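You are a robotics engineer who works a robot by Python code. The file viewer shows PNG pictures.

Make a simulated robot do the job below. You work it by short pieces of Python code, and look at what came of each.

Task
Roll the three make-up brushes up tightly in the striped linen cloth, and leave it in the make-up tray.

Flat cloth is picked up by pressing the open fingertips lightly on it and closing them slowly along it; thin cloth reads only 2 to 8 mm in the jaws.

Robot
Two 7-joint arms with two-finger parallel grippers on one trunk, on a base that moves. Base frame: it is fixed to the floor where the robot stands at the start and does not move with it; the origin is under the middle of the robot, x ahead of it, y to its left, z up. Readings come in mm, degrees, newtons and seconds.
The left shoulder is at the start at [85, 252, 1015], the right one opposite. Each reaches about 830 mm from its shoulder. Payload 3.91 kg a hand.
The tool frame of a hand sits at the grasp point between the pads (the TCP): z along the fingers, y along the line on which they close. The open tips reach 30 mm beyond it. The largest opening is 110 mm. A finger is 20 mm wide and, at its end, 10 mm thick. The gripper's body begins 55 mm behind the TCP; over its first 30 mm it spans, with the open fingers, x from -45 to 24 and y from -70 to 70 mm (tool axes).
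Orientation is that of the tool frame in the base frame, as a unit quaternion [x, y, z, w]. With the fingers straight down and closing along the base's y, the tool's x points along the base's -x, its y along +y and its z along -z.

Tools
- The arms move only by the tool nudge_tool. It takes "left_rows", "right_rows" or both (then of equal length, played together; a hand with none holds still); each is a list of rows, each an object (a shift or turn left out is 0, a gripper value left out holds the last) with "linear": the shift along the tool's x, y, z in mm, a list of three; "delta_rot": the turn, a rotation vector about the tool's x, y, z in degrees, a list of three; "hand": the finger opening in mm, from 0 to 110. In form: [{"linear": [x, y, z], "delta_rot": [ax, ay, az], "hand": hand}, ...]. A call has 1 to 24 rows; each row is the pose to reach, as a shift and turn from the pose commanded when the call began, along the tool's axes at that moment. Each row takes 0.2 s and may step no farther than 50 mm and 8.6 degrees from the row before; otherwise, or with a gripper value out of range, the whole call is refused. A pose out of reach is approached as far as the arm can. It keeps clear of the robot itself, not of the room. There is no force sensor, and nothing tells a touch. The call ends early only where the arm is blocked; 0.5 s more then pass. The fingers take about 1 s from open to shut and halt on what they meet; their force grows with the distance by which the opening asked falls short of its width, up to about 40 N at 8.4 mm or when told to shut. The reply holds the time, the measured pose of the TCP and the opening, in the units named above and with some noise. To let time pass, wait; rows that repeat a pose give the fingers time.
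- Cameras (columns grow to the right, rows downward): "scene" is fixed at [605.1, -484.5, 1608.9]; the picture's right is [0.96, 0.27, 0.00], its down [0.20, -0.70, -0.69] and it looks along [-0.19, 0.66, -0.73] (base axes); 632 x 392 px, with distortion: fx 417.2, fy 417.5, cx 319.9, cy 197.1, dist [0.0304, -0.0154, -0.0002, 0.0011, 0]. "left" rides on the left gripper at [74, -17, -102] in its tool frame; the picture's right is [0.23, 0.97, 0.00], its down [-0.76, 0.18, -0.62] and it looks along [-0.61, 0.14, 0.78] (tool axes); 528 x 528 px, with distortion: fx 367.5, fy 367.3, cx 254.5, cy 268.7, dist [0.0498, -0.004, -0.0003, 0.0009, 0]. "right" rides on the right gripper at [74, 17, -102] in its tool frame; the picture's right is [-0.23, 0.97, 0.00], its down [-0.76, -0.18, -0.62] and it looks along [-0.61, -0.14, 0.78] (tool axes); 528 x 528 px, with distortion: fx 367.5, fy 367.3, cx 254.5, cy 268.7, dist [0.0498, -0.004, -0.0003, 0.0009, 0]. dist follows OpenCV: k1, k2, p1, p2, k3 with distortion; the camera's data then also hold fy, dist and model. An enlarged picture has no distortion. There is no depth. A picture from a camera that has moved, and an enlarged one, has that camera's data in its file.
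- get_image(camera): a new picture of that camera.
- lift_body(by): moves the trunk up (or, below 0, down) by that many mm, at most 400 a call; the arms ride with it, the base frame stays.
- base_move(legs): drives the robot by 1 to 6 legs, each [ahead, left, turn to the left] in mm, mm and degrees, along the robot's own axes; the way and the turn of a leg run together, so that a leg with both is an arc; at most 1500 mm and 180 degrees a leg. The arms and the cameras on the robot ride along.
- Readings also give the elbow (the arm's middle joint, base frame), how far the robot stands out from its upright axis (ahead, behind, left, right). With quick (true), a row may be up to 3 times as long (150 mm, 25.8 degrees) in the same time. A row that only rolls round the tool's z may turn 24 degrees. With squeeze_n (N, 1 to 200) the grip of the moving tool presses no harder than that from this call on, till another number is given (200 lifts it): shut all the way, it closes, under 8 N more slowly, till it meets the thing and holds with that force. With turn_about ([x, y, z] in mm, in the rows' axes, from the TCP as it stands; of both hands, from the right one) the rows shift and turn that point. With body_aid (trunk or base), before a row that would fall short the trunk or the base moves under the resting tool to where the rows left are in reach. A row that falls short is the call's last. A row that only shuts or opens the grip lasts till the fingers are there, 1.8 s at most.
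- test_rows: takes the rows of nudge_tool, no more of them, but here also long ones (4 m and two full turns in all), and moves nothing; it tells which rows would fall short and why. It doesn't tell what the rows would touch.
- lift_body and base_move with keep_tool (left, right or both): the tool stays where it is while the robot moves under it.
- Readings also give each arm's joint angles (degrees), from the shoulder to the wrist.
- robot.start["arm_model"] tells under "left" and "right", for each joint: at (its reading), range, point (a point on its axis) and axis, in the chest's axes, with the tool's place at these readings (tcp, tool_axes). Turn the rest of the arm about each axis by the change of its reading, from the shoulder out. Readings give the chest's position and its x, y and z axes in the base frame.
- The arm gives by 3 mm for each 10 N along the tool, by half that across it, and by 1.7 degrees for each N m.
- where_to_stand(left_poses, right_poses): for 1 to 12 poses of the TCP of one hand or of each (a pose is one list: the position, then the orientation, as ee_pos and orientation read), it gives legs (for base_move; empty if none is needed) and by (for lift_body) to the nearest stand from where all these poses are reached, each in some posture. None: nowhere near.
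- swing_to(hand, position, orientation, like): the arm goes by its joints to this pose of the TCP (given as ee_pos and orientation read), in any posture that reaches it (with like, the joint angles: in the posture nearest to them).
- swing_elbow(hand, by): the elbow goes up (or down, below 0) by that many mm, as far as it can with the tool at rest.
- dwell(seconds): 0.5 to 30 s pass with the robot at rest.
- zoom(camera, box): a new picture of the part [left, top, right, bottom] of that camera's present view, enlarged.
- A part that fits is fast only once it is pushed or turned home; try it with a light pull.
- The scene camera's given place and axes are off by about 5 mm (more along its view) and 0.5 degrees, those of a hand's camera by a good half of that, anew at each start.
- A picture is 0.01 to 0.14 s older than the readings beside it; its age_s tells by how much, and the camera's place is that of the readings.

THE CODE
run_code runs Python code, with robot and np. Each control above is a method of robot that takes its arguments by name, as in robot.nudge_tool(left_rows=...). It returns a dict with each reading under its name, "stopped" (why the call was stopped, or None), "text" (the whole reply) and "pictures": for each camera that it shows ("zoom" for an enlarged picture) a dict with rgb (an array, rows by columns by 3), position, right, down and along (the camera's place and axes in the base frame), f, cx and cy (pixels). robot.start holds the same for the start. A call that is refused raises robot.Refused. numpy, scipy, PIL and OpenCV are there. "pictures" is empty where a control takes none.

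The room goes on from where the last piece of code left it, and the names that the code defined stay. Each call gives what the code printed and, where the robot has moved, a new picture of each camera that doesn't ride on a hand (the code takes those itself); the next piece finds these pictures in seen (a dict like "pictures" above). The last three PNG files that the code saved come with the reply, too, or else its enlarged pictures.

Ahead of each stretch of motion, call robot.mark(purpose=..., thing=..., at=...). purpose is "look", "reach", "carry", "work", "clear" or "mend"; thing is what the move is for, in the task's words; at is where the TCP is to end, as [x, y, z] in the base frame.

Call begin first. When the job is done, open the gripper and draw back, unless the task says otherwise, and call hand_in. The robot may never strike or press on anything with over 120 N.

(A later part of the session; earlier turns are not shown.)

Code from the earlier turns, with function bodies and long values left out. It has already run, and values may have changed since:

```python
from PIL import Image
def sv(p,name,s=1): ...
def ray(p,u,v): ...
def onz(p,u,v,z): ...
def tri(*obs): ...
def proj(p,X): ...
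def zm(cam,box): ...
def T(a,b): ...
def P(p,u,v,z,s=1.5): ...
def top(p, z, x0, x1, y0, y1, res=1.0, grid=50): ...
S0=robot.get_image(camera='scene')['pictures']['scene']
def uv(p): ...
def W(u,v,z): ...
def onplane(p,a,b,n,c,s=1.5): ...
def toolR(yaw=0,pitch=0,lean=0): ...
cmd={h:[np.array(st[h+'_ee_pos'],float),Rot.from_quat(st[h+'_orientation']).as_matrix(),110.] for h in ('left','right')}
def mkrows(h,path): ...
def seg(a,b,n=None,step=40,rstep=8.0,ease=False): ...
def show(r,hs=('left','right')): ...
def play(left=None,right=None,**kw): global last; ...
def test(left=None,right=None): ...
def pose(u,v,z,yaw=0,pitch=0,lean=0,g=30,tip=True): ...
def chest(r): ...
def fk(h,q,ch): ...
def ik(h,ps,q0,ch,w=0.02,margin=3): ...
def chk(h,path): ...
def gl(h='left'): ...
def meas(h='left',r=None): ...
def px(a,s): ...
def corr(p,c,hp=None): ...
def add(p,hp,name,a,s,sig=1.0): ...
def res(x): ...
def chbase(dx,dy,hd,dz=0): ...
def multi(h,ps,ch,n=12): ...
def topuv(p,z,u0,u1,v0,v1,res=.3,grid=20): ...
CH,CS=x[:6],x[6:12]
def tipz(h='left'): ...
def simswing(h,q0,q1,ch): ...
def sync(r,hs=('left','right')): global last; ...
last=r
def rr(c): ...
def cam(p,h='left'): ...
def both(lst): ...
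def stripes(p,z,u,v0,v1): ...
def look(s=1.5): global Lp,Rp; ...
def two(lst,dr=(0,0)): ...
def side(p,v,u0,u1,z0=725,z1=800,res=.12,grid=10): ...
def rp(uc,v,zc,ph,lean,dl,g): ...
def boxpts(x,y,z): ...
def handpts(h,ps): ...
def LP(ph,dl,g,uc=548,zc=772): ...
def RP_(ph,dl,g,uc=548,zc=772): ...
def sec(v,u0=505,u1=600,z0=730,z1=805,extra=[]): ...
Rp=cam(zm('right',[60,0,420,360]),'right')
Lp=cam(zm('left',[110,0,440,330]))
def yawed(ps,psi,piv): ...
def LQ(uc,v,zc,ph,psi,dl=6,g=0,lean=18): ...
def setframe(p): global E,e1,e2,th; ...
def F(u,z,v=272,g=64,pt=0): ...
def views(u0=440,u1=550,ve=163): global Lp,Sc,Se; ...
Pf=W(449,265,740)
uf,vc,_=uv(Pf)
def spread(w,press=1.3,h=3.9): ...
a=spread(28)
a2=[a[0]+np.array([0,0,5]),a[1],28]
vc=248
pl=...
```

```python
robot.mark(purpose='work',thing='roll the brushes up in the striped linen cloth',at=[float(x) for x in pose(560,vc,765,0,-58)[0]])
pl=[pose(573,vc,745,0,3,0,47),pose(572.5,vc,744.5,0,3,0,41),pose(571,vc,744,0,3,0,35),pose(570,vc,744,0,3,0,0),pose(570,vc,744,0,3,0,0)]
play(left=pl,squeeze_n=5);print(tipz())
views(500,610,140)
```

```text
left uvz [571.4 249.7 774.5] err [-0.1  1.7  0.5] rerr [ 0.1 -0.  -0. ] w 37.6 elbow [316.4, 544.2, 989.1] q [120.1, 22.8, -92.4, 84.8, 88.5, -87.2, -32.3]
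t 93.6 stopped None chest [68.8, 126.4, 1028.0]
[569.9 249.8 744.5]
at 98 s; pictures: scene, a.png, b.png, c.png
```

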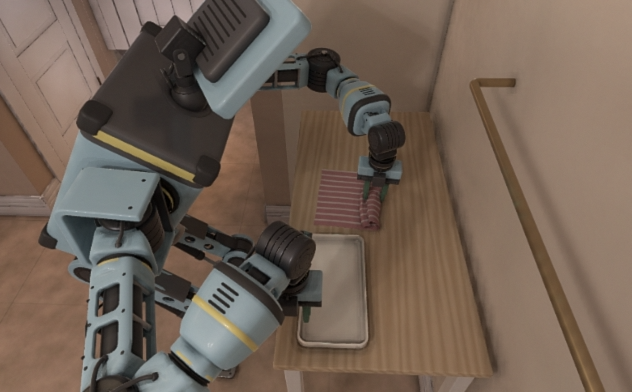

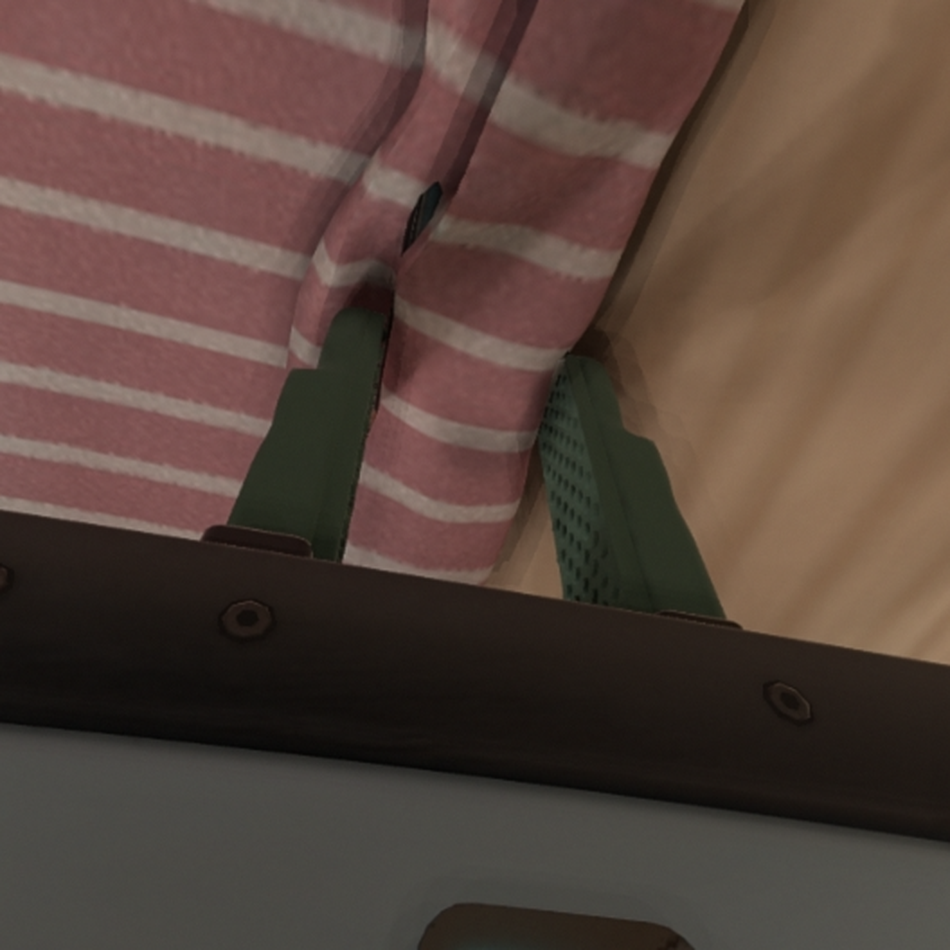

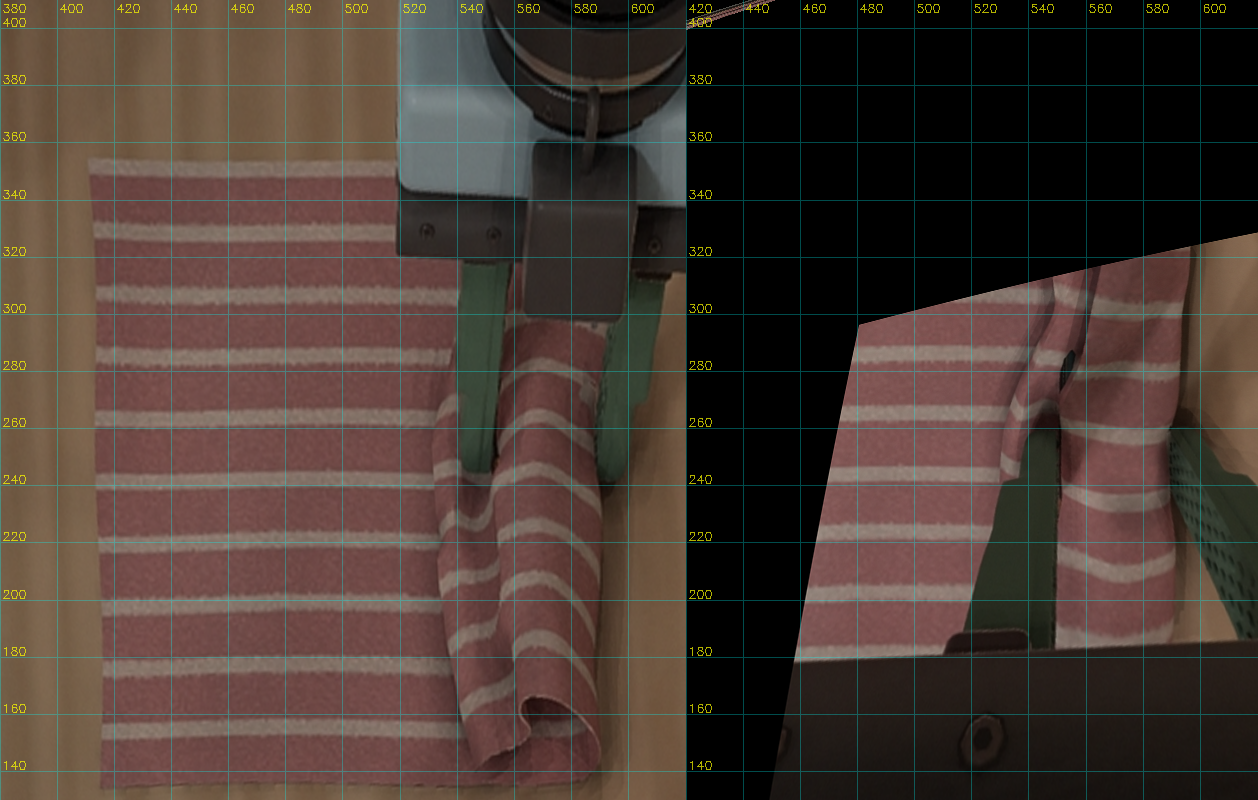

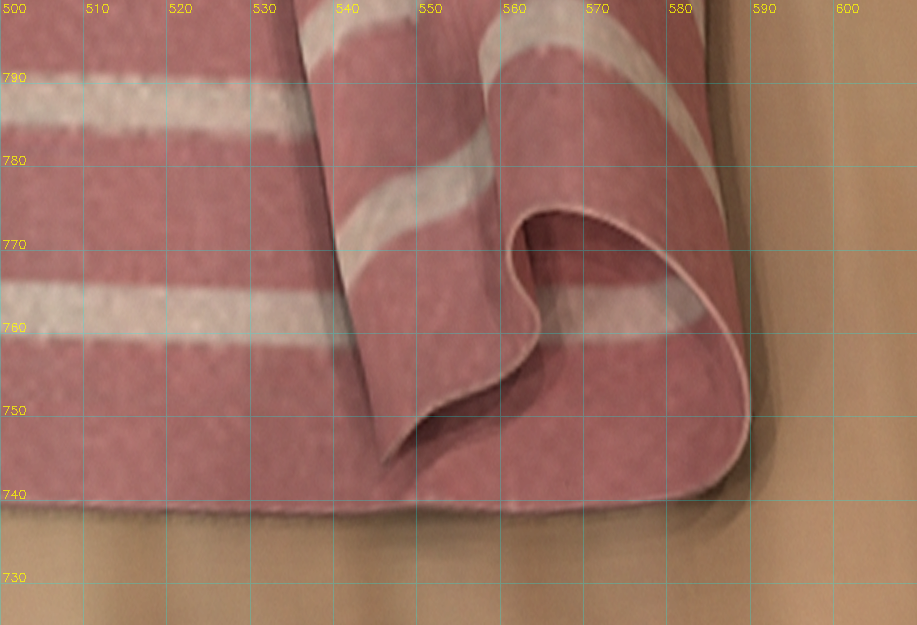

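```python
r=robot.get_image(camera='left');print(r['text'])
a=cam(zm('left',[170,0,390,220]));sv(a,'a.png',1.8)
c=corr(zm('scene',[350,165,395,232]),CS);sv(c,'b.png',2.2)
```

```text
taken
at 103 s; pictures: a.png, b.png
```

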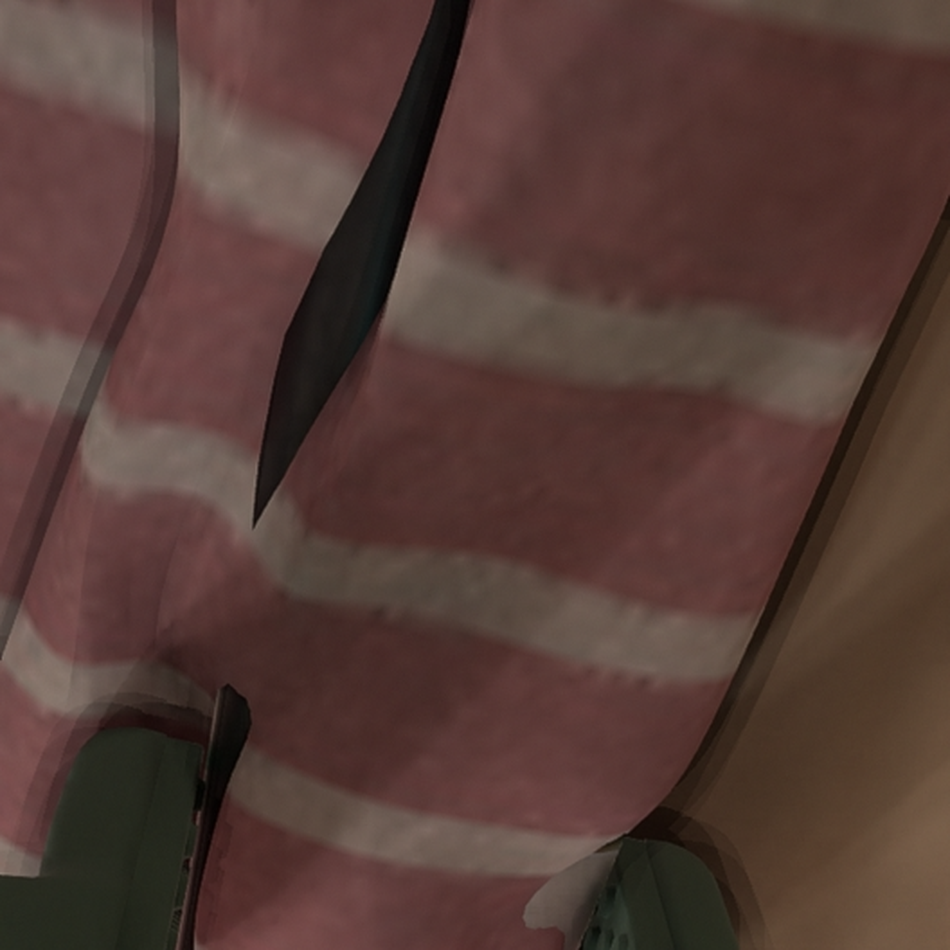

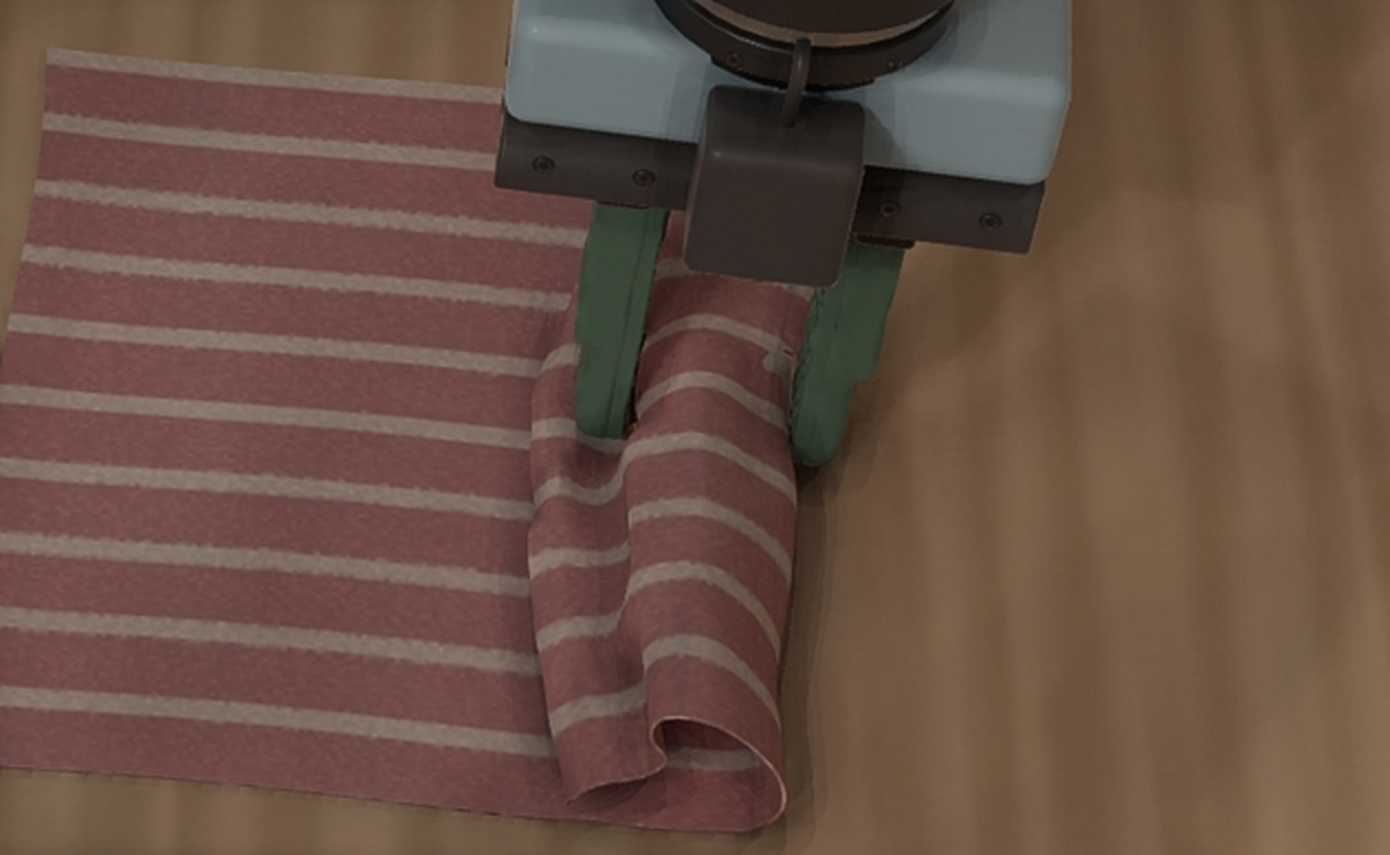

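```python
robot.mark(purpose='clear',thing='bundle of cloth and brushes',at=[float(x) for x in pose(500,300,830,0,0)[0]])
pl=[pose(569,vc,743.5,0,3,0,50),pose(569,vc,743.5,0,3,0,54),pose(569,vc,756,0,3,0,54),pose(566,vc+3,778,0,2,0,54),pose(548,vc+18,803,0,1,0,46),pose(522,vc+38,820,0,0,0,38),pose(495,vc+55,826,0,0,0,30)]
print(chk('left',pl))
play(left=pl,squeeze_n=15);print(tipz())
views(500,610,140)
```

```text
(7, [np.float64(37.31829650052555), np.float64(1.0000000000000002)])
left uvz [495.1 305.4 854. ] err [ 0.1  2.4 -2. ] rerr [ 0.3 -0.2  0.1] w 36.6 elbow [261.1, 615.1, 1026.0] q [126.7, 39.1, -87.8, 110.2, 92.2, -92.9, -23.3]
t 105.8 stopped None chest [69.2, 125.6, 1029.3]
[495.2 305.6 824. ]
at 106 s; pictures: scene, a.png, b.png, c.png
```

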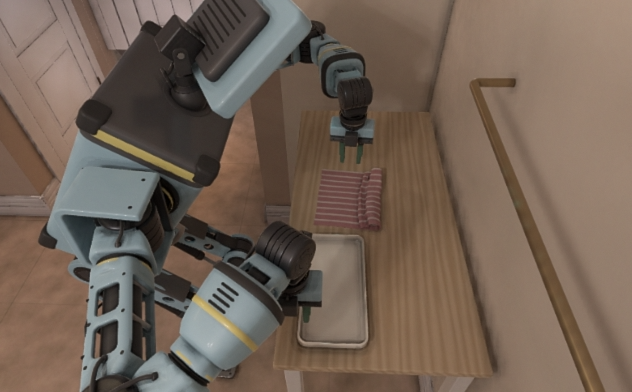

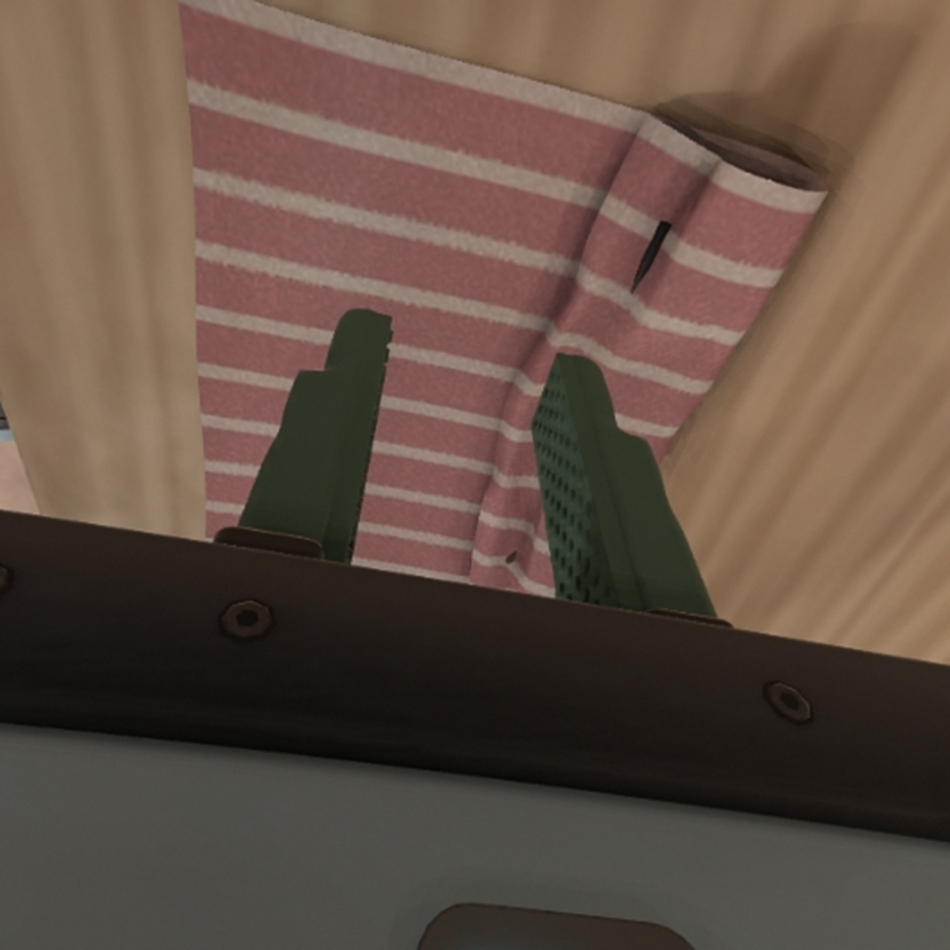

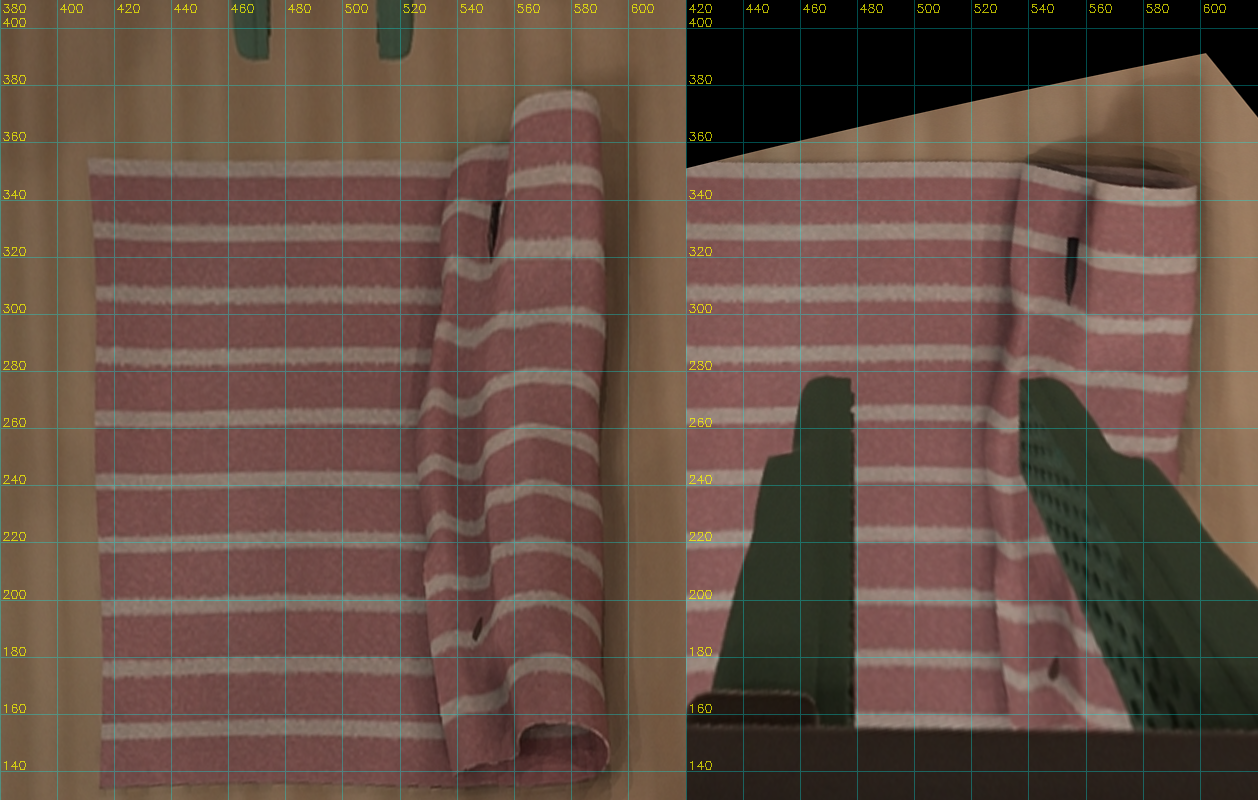

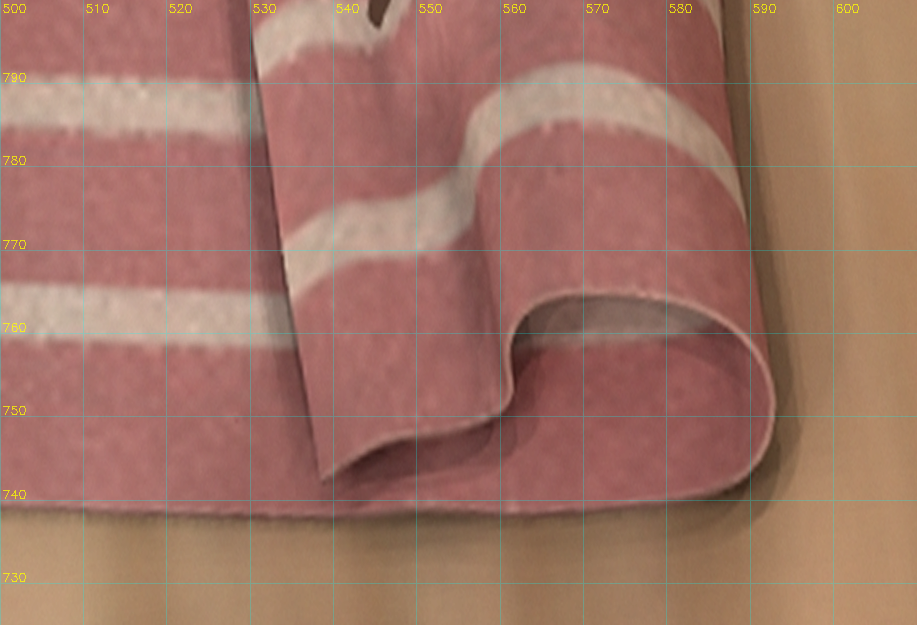

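```python
VL,VR=320,168
def two(lst,dr=(2.5,0)):
    return dict(left=[pose(u,VL,z,0,pt,0,g) for u,z,pt,g in lst],right=[pose(u+dr[0],VR,z+dr[1],0,pt,0,g) for u,z,pt,g in lst])
test(**two([(434,760,0,32),(434,739,0,32),(448,739,0,0),(465,790,0,0),(510,830,5,0),(570,830,10,0),(620,790,12,0),(640,752,15,0),(660,752,12,14),(660,790,5,14)]))
chn=chest(last)
q=np.array(last['right_joint angles'])
for a in [(434,168,740,0,0),(570,168,830,0,10),(640,168,752,0,15),(662,168,752,0,12),(572,245,744,0,0),(572,245,744,0,15)]:
    q,e=ik('right',pose(*a),q,chn);print(a,round(e,1),q.round())
setframe(0)
for h in ('right','left'):
    q=np.array(last[h+'_joint angles'])
    for a in [(520,50,830,0,0),(490,-89,750,0,15),(490,-89,750,0,0),(490,-89,760,0,-25),(490,-89,760,0,-45)]:
        q,e=ik(h,pose(*a),q,chn);print(h,a,round(e,1),q.round())
setframe(-5)
```

```text
right hand would fall short: row 8, 9 (row 8: the arm is stretched; short by 19.0 mm and 1.0 degrees; another posture of the arm reaches the last pose; with body_aid the robot looks for a place from which the rows are in reach)
(434, 168, 740, 0, 0) 0.0 [ 110.   10.  -85.  105. -103.   95.    8.]
(570, 168, 830, 0, 10) 0.0 [120.   2. -76.  64. -91. 104. -23.]
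(640, 168, 752, 0, 15) 6.3 [119. -18. -80.  11. -94.  98. -56.]
(662, 168, 752, 0, 12) 12.5 [119. -18. -81.  11. -95.  94. -57.]
(572, 245, 744, 0, 0) 0.0 [ 115.   -9.  -84.   57. -102.   91.  -21.]
(572, 245, 744, 0, 15) 0.0 [115. -20. -79.  27. -95.  98. -39.]
right (520, 50, 830, 0, 0) 0.0 [121.  21. -80. 101. -92.  99. -12.]
right (490, -89, 750, 0, 15) 0.0 [112.  41. -83. 103. -86.  98. -28.]
right (490, -89, 750, 0, 0) 0.0 [111.  46. -83. 117. -99.  92. -20.]
right (490, -89, 760, 0, -25) 0.0 [ 108.   51.  -84.  136. -127.   89.   -7.]
right (490, -89, 760, 0, -45) 16.2 [ 105.   51.  -93.  141. -155.   90.    1.]
left (520, 50, 830, 0, 0) 0.0 [128.   4. -88.  86.  93. -92.  -8.]
left (490, -89, 750, 0, 15) 14.6 [118. -20. -90.  51.  97. -89. -18.]
left (490, -89, 750, 0, 0) 1.9 [118. -20. -90.  61.  83. -88.  -9.]
left (490, -89, 760, 0, -25) 0.0 [122. -19. -98.  79.  64. -87.  12.]
left (490, -89, 760, 0, -45) 0.1 [ 105.  -20.  -94.   86.   28. -103.   11.]
at 106 s; pictures: scene
```

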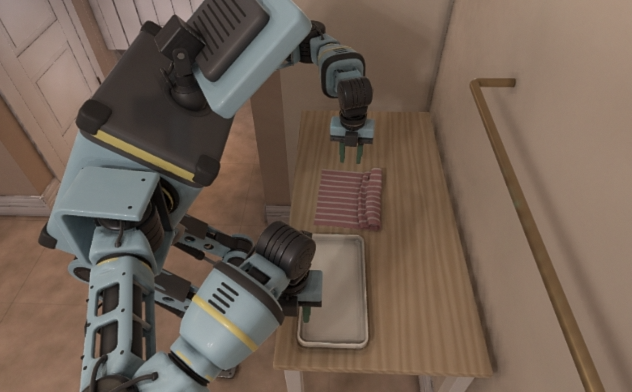

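```python
tl=pose(433,VL,748,g=32);tr=pose(436,VR,748,g=32)
hr=pose(436,VR-4,785,g=32)
pr=seg(cmd['right'],hr,n=12,ease=True)[:-1]+[pose(436,VR-2,780,g=32),pose(436,VR,760,g=32),tr]
pl=seg(cmd['left'],tl,n=len(pr),ease=True)
print(chk('right',pr),[round(handpts('left',a)[:,1].min()-handpts('right',b)[:,1].max()) for a,b in zip(pl,pr)][-5:],[round(handpts('right',b)[:,2].min()) for b in pr])
robot.mark(purpose='reach',thing='near edge of the striped linen cloth',at=[float(x) for x in pose(433,VL,739)[0]])
play(left=pl,right=pr);print(tipz(),tipz('right'))
look()
Image.fromarray(np.hstack([topuv(Lp,739.5,390,510,250,370,.25,10),topuv(Rp,739.5,390,510,110,230,.25,10)])).save('c.png')
```

```text
(14, [np.float64(46.03461621046507), np.float64(0.619212962962964)]) [44, 26, 18, 17, 17] [863, 859, 852, 844, 835, 825, 815, 806, 798, 791, 787, 780, 760, 748]
left uvz [432.4 321.3 776.7] err [-0.6  1.3 -1.3] rerr [ 0.2 -0.1  0.1] w 31.2 elbow [224.8, 646.7, 988.4] q [118.5, 46.4, -92.9, 123.9, 82.1, -86.5, -16.6]
right uvz [437.1 166.4 776.2] err [ 1.1 -1.6 -1.8] rerr [ 0.1  0.2 -0. ] w 31.6 elbow [466.1, -75.4, 956.8] q [113.5, 10.5, -87.6, 104.7, -100.5, 92.9, 8.1]
t 109.2 stopped None chest [68.5, 125.0, 1030.2]
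[432.5 321.5 746.7] [437.  166.5 746.2]
at 109 s; pictures: scene, a.png, b.png, c.png
```

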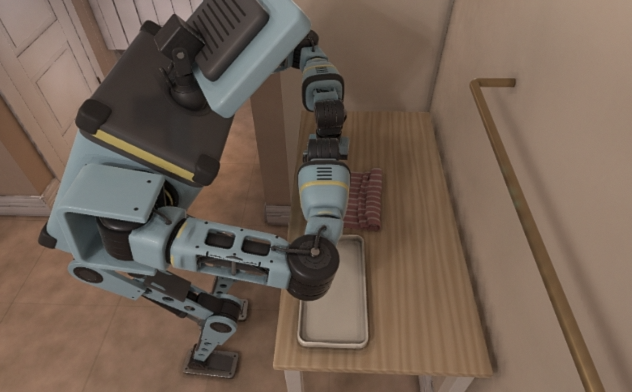

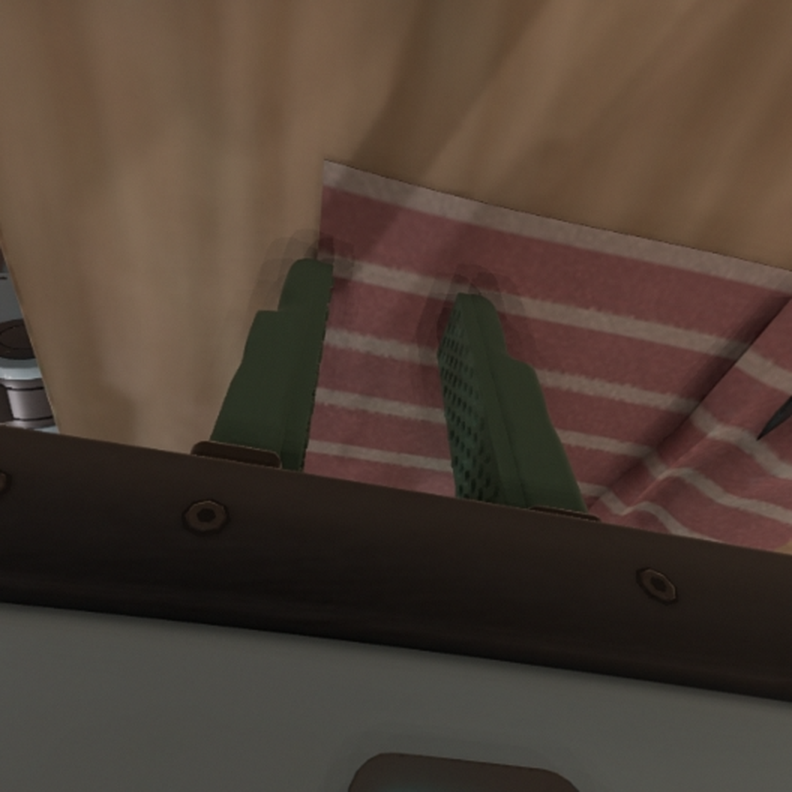

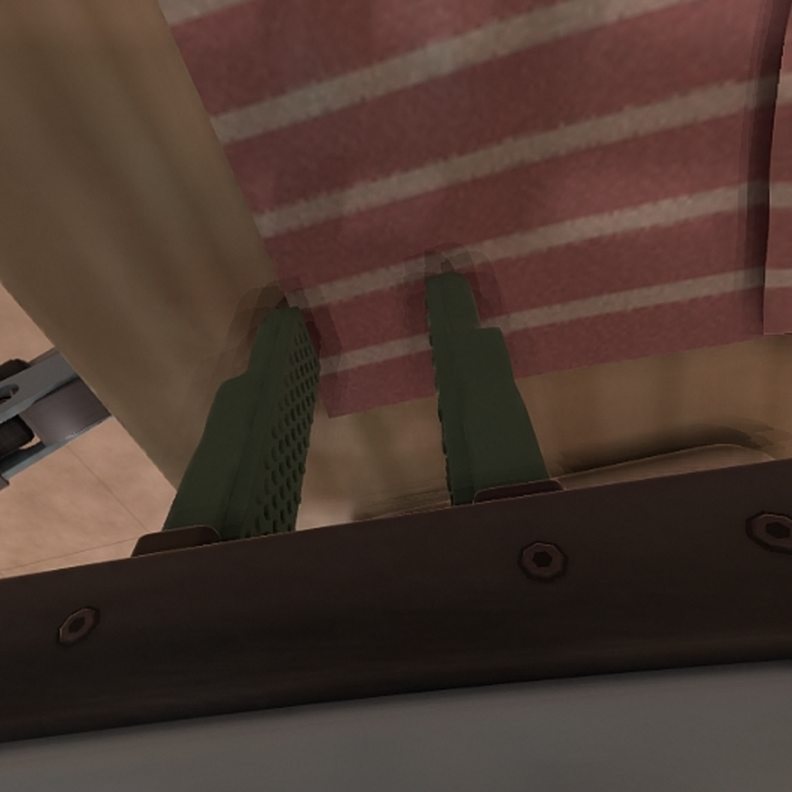

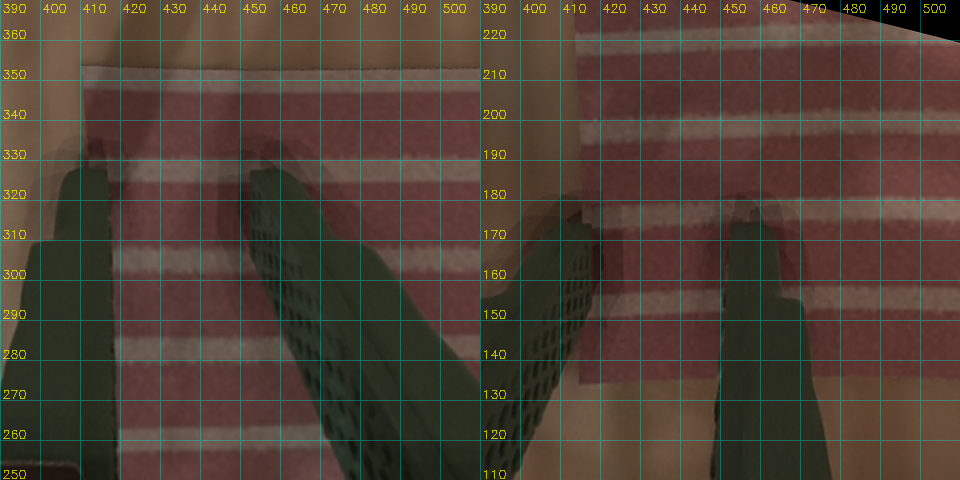

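```python
gs=[32,32,28,24,20,16,12,8,4,0,0]
pl=[pose(433.5+(32-max(g,5))/2,VL,738.7,g=g) for g in gs]; pr=[pose(436+(32-max(g,5))/2,VR,739.2,g=g) for g in gs]
pl[0]=pose(433.5,VL,742,g=32);pr[0]=pose(436,VR,742,g=32)
robot.mark(purpose='work',thing='striped linen cloth (pinch its near edge)',at=[float(x) for x in pl[-1][0]])
play(left=pl,right=pr,squeeze_n=15);print(tipz(),tipz('right'))
look()
```

```text
left uvz [445.4 322.5 771.5] err [-1.6  2.5  2.8] rerr [ 0.   0.2 -0. ] w 6.4 elbow [229.5, 642.5, 987.0] q [117.8, 45.5, -92.7, 120.4, 82.1, -86.0, -19.1]
right uvz [449.3 169.3 771.2] err [-0.2  1.3  2. ] rerr [ 0.1  0.1 -0.1] w 4.9 elbow [465.8, -73.4, 955.8] q [113.2, 10.2, -87.9, 101.8, -101.0, 92.2, 5.7]
t 112.3 stopped None chest [68.0, 124.8, 1030.3]
[445.3 322.5 741.5] [449.3 169.4 741.2]
at 112 s; pictures: scene, a.png, b.png
```

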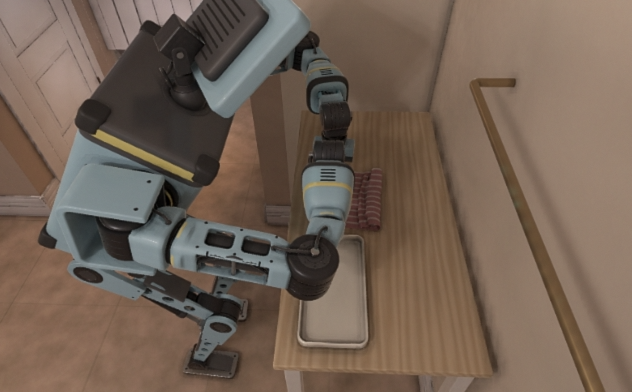

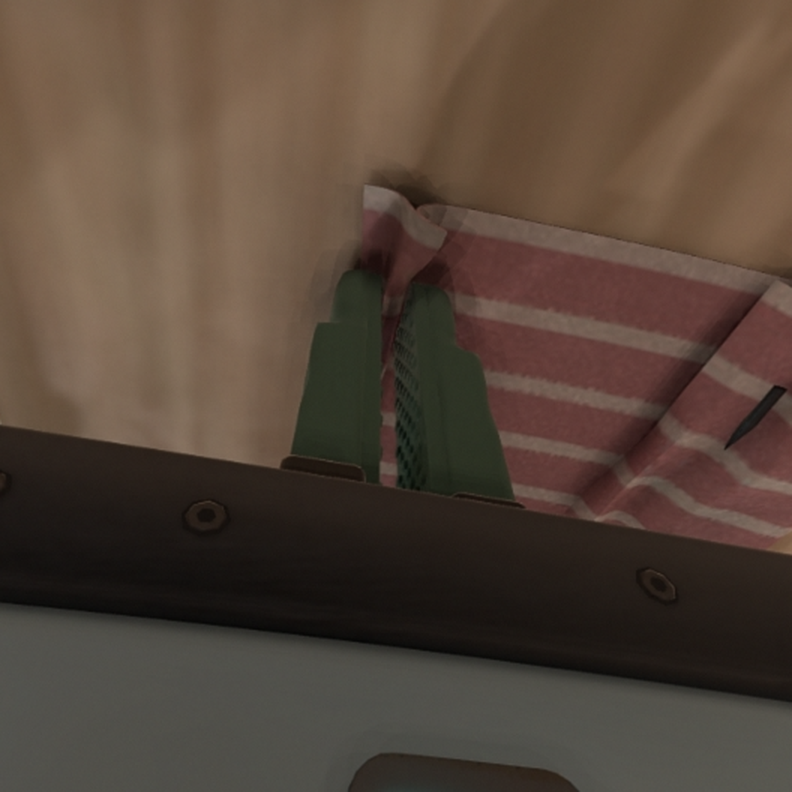

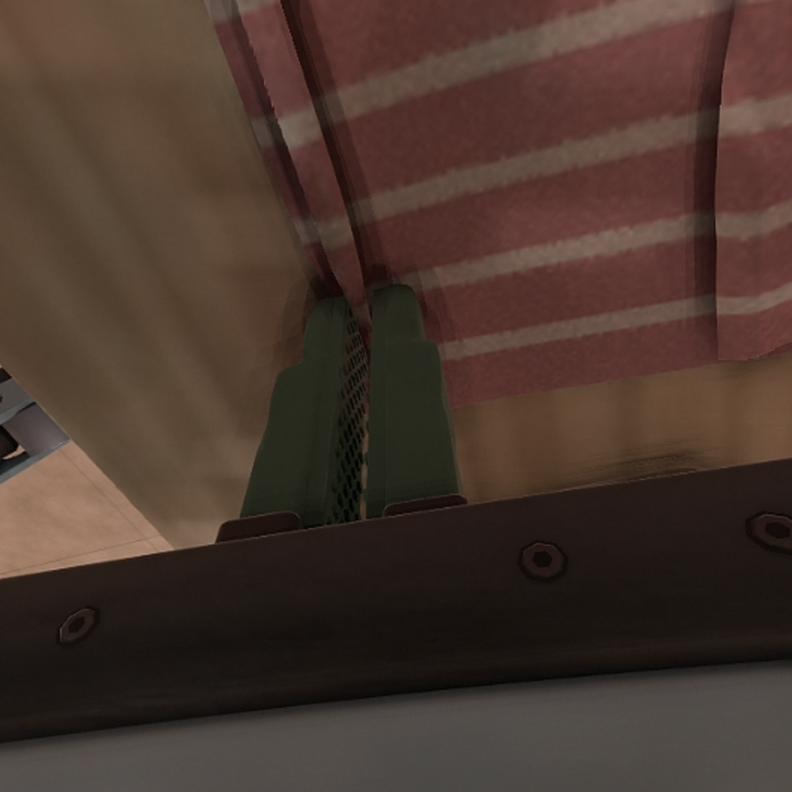

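```python
arc=[(448,745,0,0),(452,757,0,0),(460,775,0,0),(473,796,0,0),(492,815,0,0),(515,827,0,0),(540,832,0,0),(565,831,1,0),(586,824,2,0),(603,812,3,0),(615,797,4,0),(620,786,4,0)]
robot.mark(purpose='work',thing='wrap the striped linen cloth over the brushes',at=[float(x) for x in pose(630,VL,750)[0]])
play(**two(arc,(0,0)));print(tipz(),tipz('right'))
look();c=corr(zm('scene',[335,160,425,240]),CS);sv(c,'c.png',1.8)
```

```text
left uvz [620.1 323.1 815.9] err [-2.   3.1 -0. ] rerr [-0.1 -0.  -0.2] w 6.4 elbow [307.7, 558.3, 1010.5] q [123.4, 25.6, -90.1, 72.2, 91.8, -91.9, -47.8]
right uvz [621.3 168.7 814.2] err [-0.8  0.7 -1.7] rerr [-0.3  0.   0.1] w 4.8 elbow [455.3, -13.6, 996.9] q [120.2, -0.4, -84.1, 54.5, -93.9, 94.4, -30.8]
t 115.2 stopped None chest [68.5, 125.1, 1029.8]
[618. 323. 786.] [619.2 168.5 784.3]
at 115 s; pictures: scene, a.png, b.png, c.png
```

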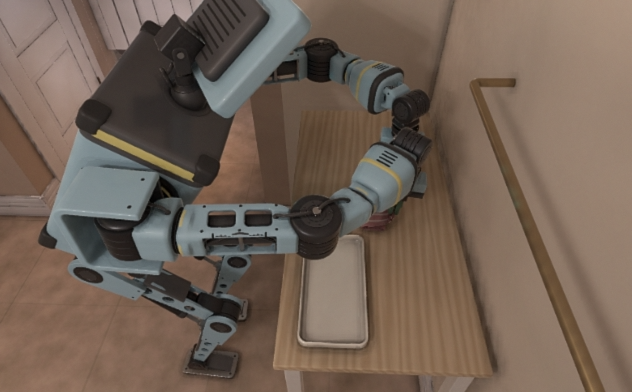

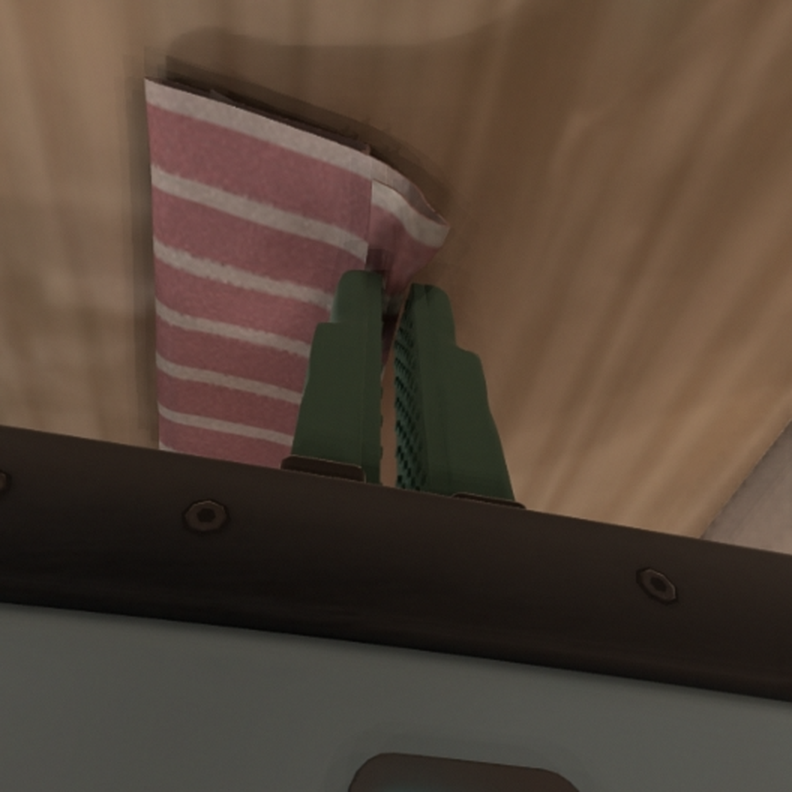

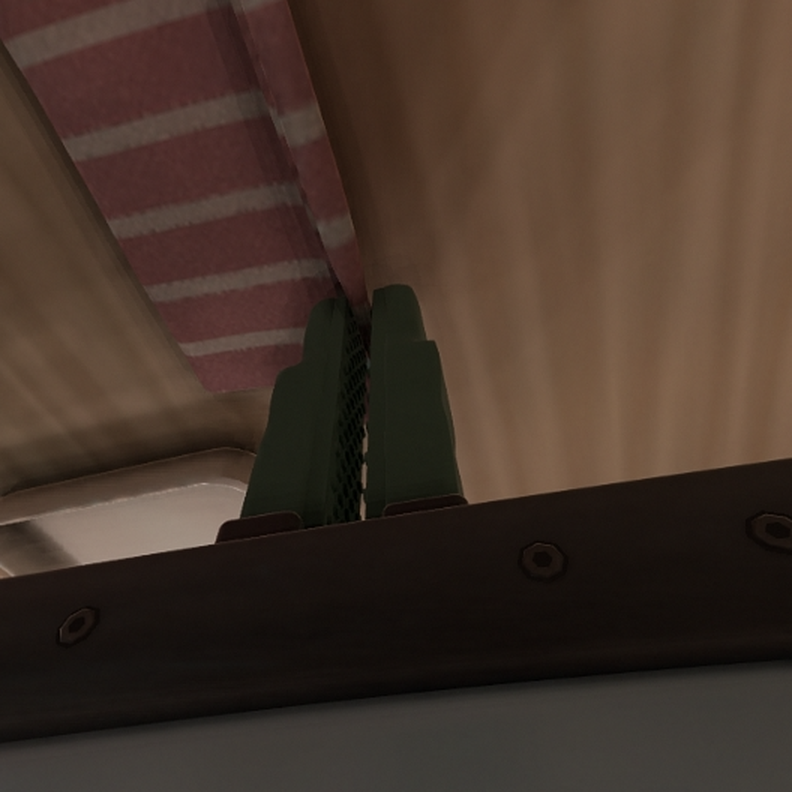

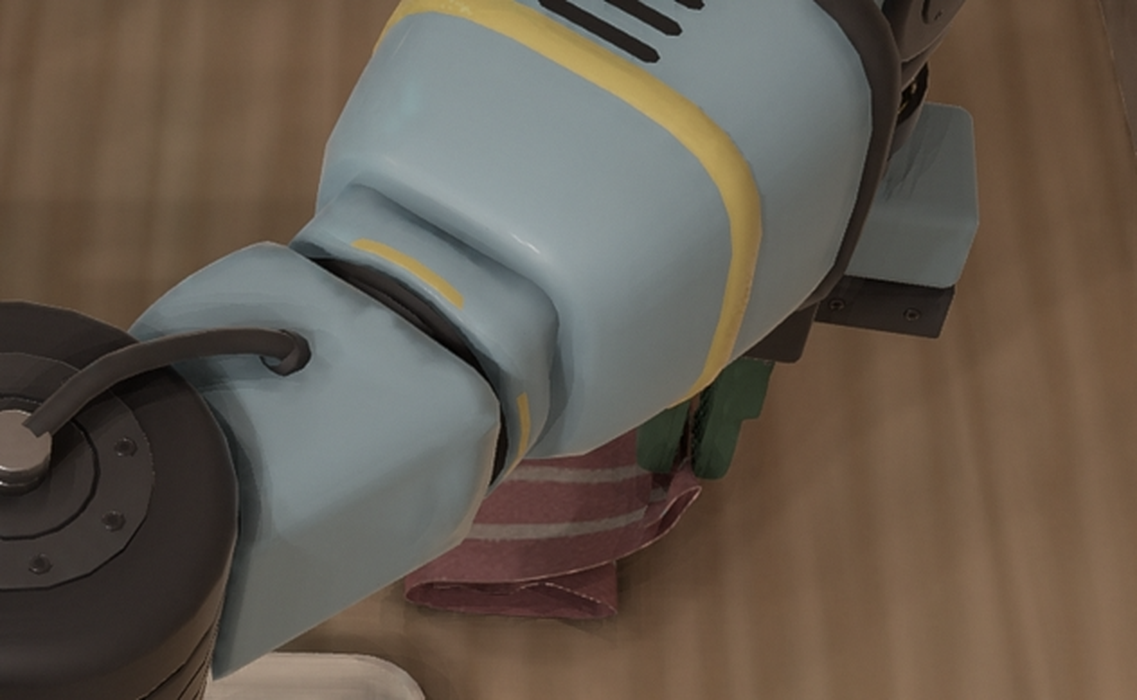

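```python
def secview(u0,u1,ve,z0=725,z1=810,res=.14):
    q=proj(corr(S0,CS),np.array([W(u0,ve,z0),W(u1,ve,z0),W(u0,ve,z1),W(u1,ve,z1)]))
    Se=corr(zm('scene',[int(q[:,0].min()-1),int(q[:,1].min()-1),int(q[:,0].max()+2),int(q[:,1].max()+2)]),CS)
    return side(Se,ve,u0,u1,z0,z1,res)
Image.fromarray(secview(510,640,140)).save('a.png')
Image.fromarray(np.hstack([topuv(Lp,748,500,660,120,380,.35,20),topuv(Rp,748,500,660,120,380,.35,20)])).save('b.png')
a=cam(zm('left',[80,10,320,200]));sv(a,'c.png',1.8)
```

```text
at 115 s; pictures: a.png, b.png, c.png
```

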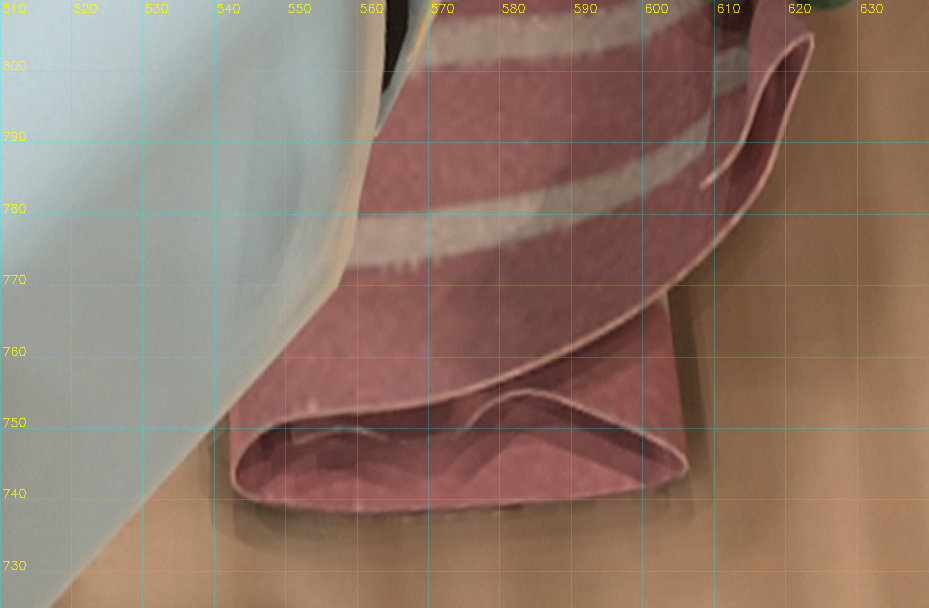

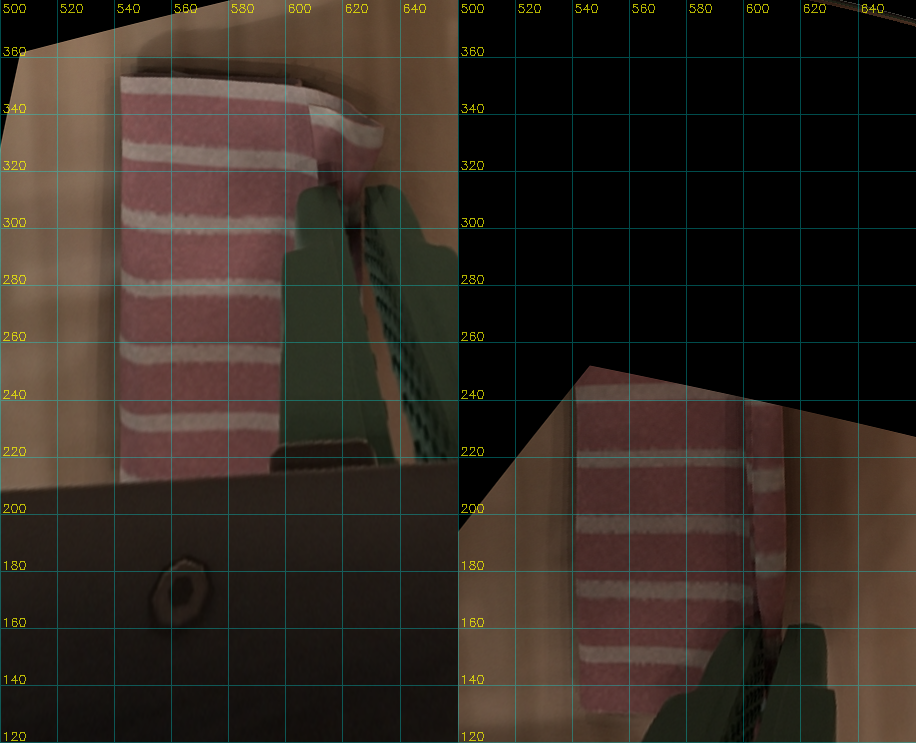

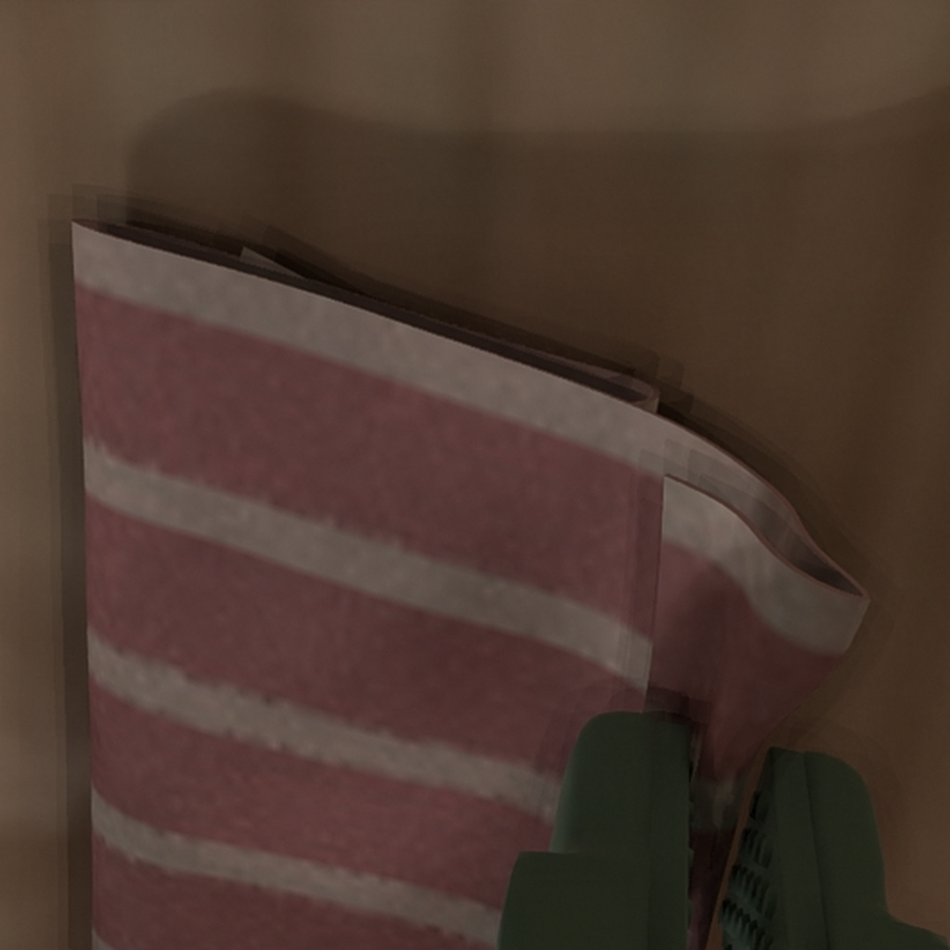

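```python
arc=[(612,801,3,0),(601,818,2,0),(590,833,1,0),(582,842,0,0),(579,847,0,0)]
robot.mark(purpose='mend',thing='take up the slack inside the roll',at=[float(x) for x in pose(579,VL,847)[0]])
play(**two(arc,(0,0)));print(tipz(),tipz('right'))
look()
Image.fromarray(secview(520,650,140)).save('c.png')
```

```text
left uvz [579.1 320.1 875.8] err [ 0.1  0.1 -1.2] rerr [-0.1 -0.1  0.1] w 6.4 elbow [283.7, 593.4, 1037.4] q [127.9, 32.7, -86.6, 89.0, 92.5, -95.1, -38.0]
right uvz [577.8 169.4 877.5] err [-1.2  1.4  0.5] rerr [-0.2 -0.1 -0. ] w 4.8 elbow [467.6, -44.5, 1026.4] q [125.0, 5.3, -81.6, 73.1, -92.4, 98.3, -17.9]
t 116.7 stopped None chest [68.7, 125.1, 1029.8]
[579.1 320.  845.8] [577.9 169.3 847.5]
at 117 s; pictures: scene, a.png, b.png, c.png
```

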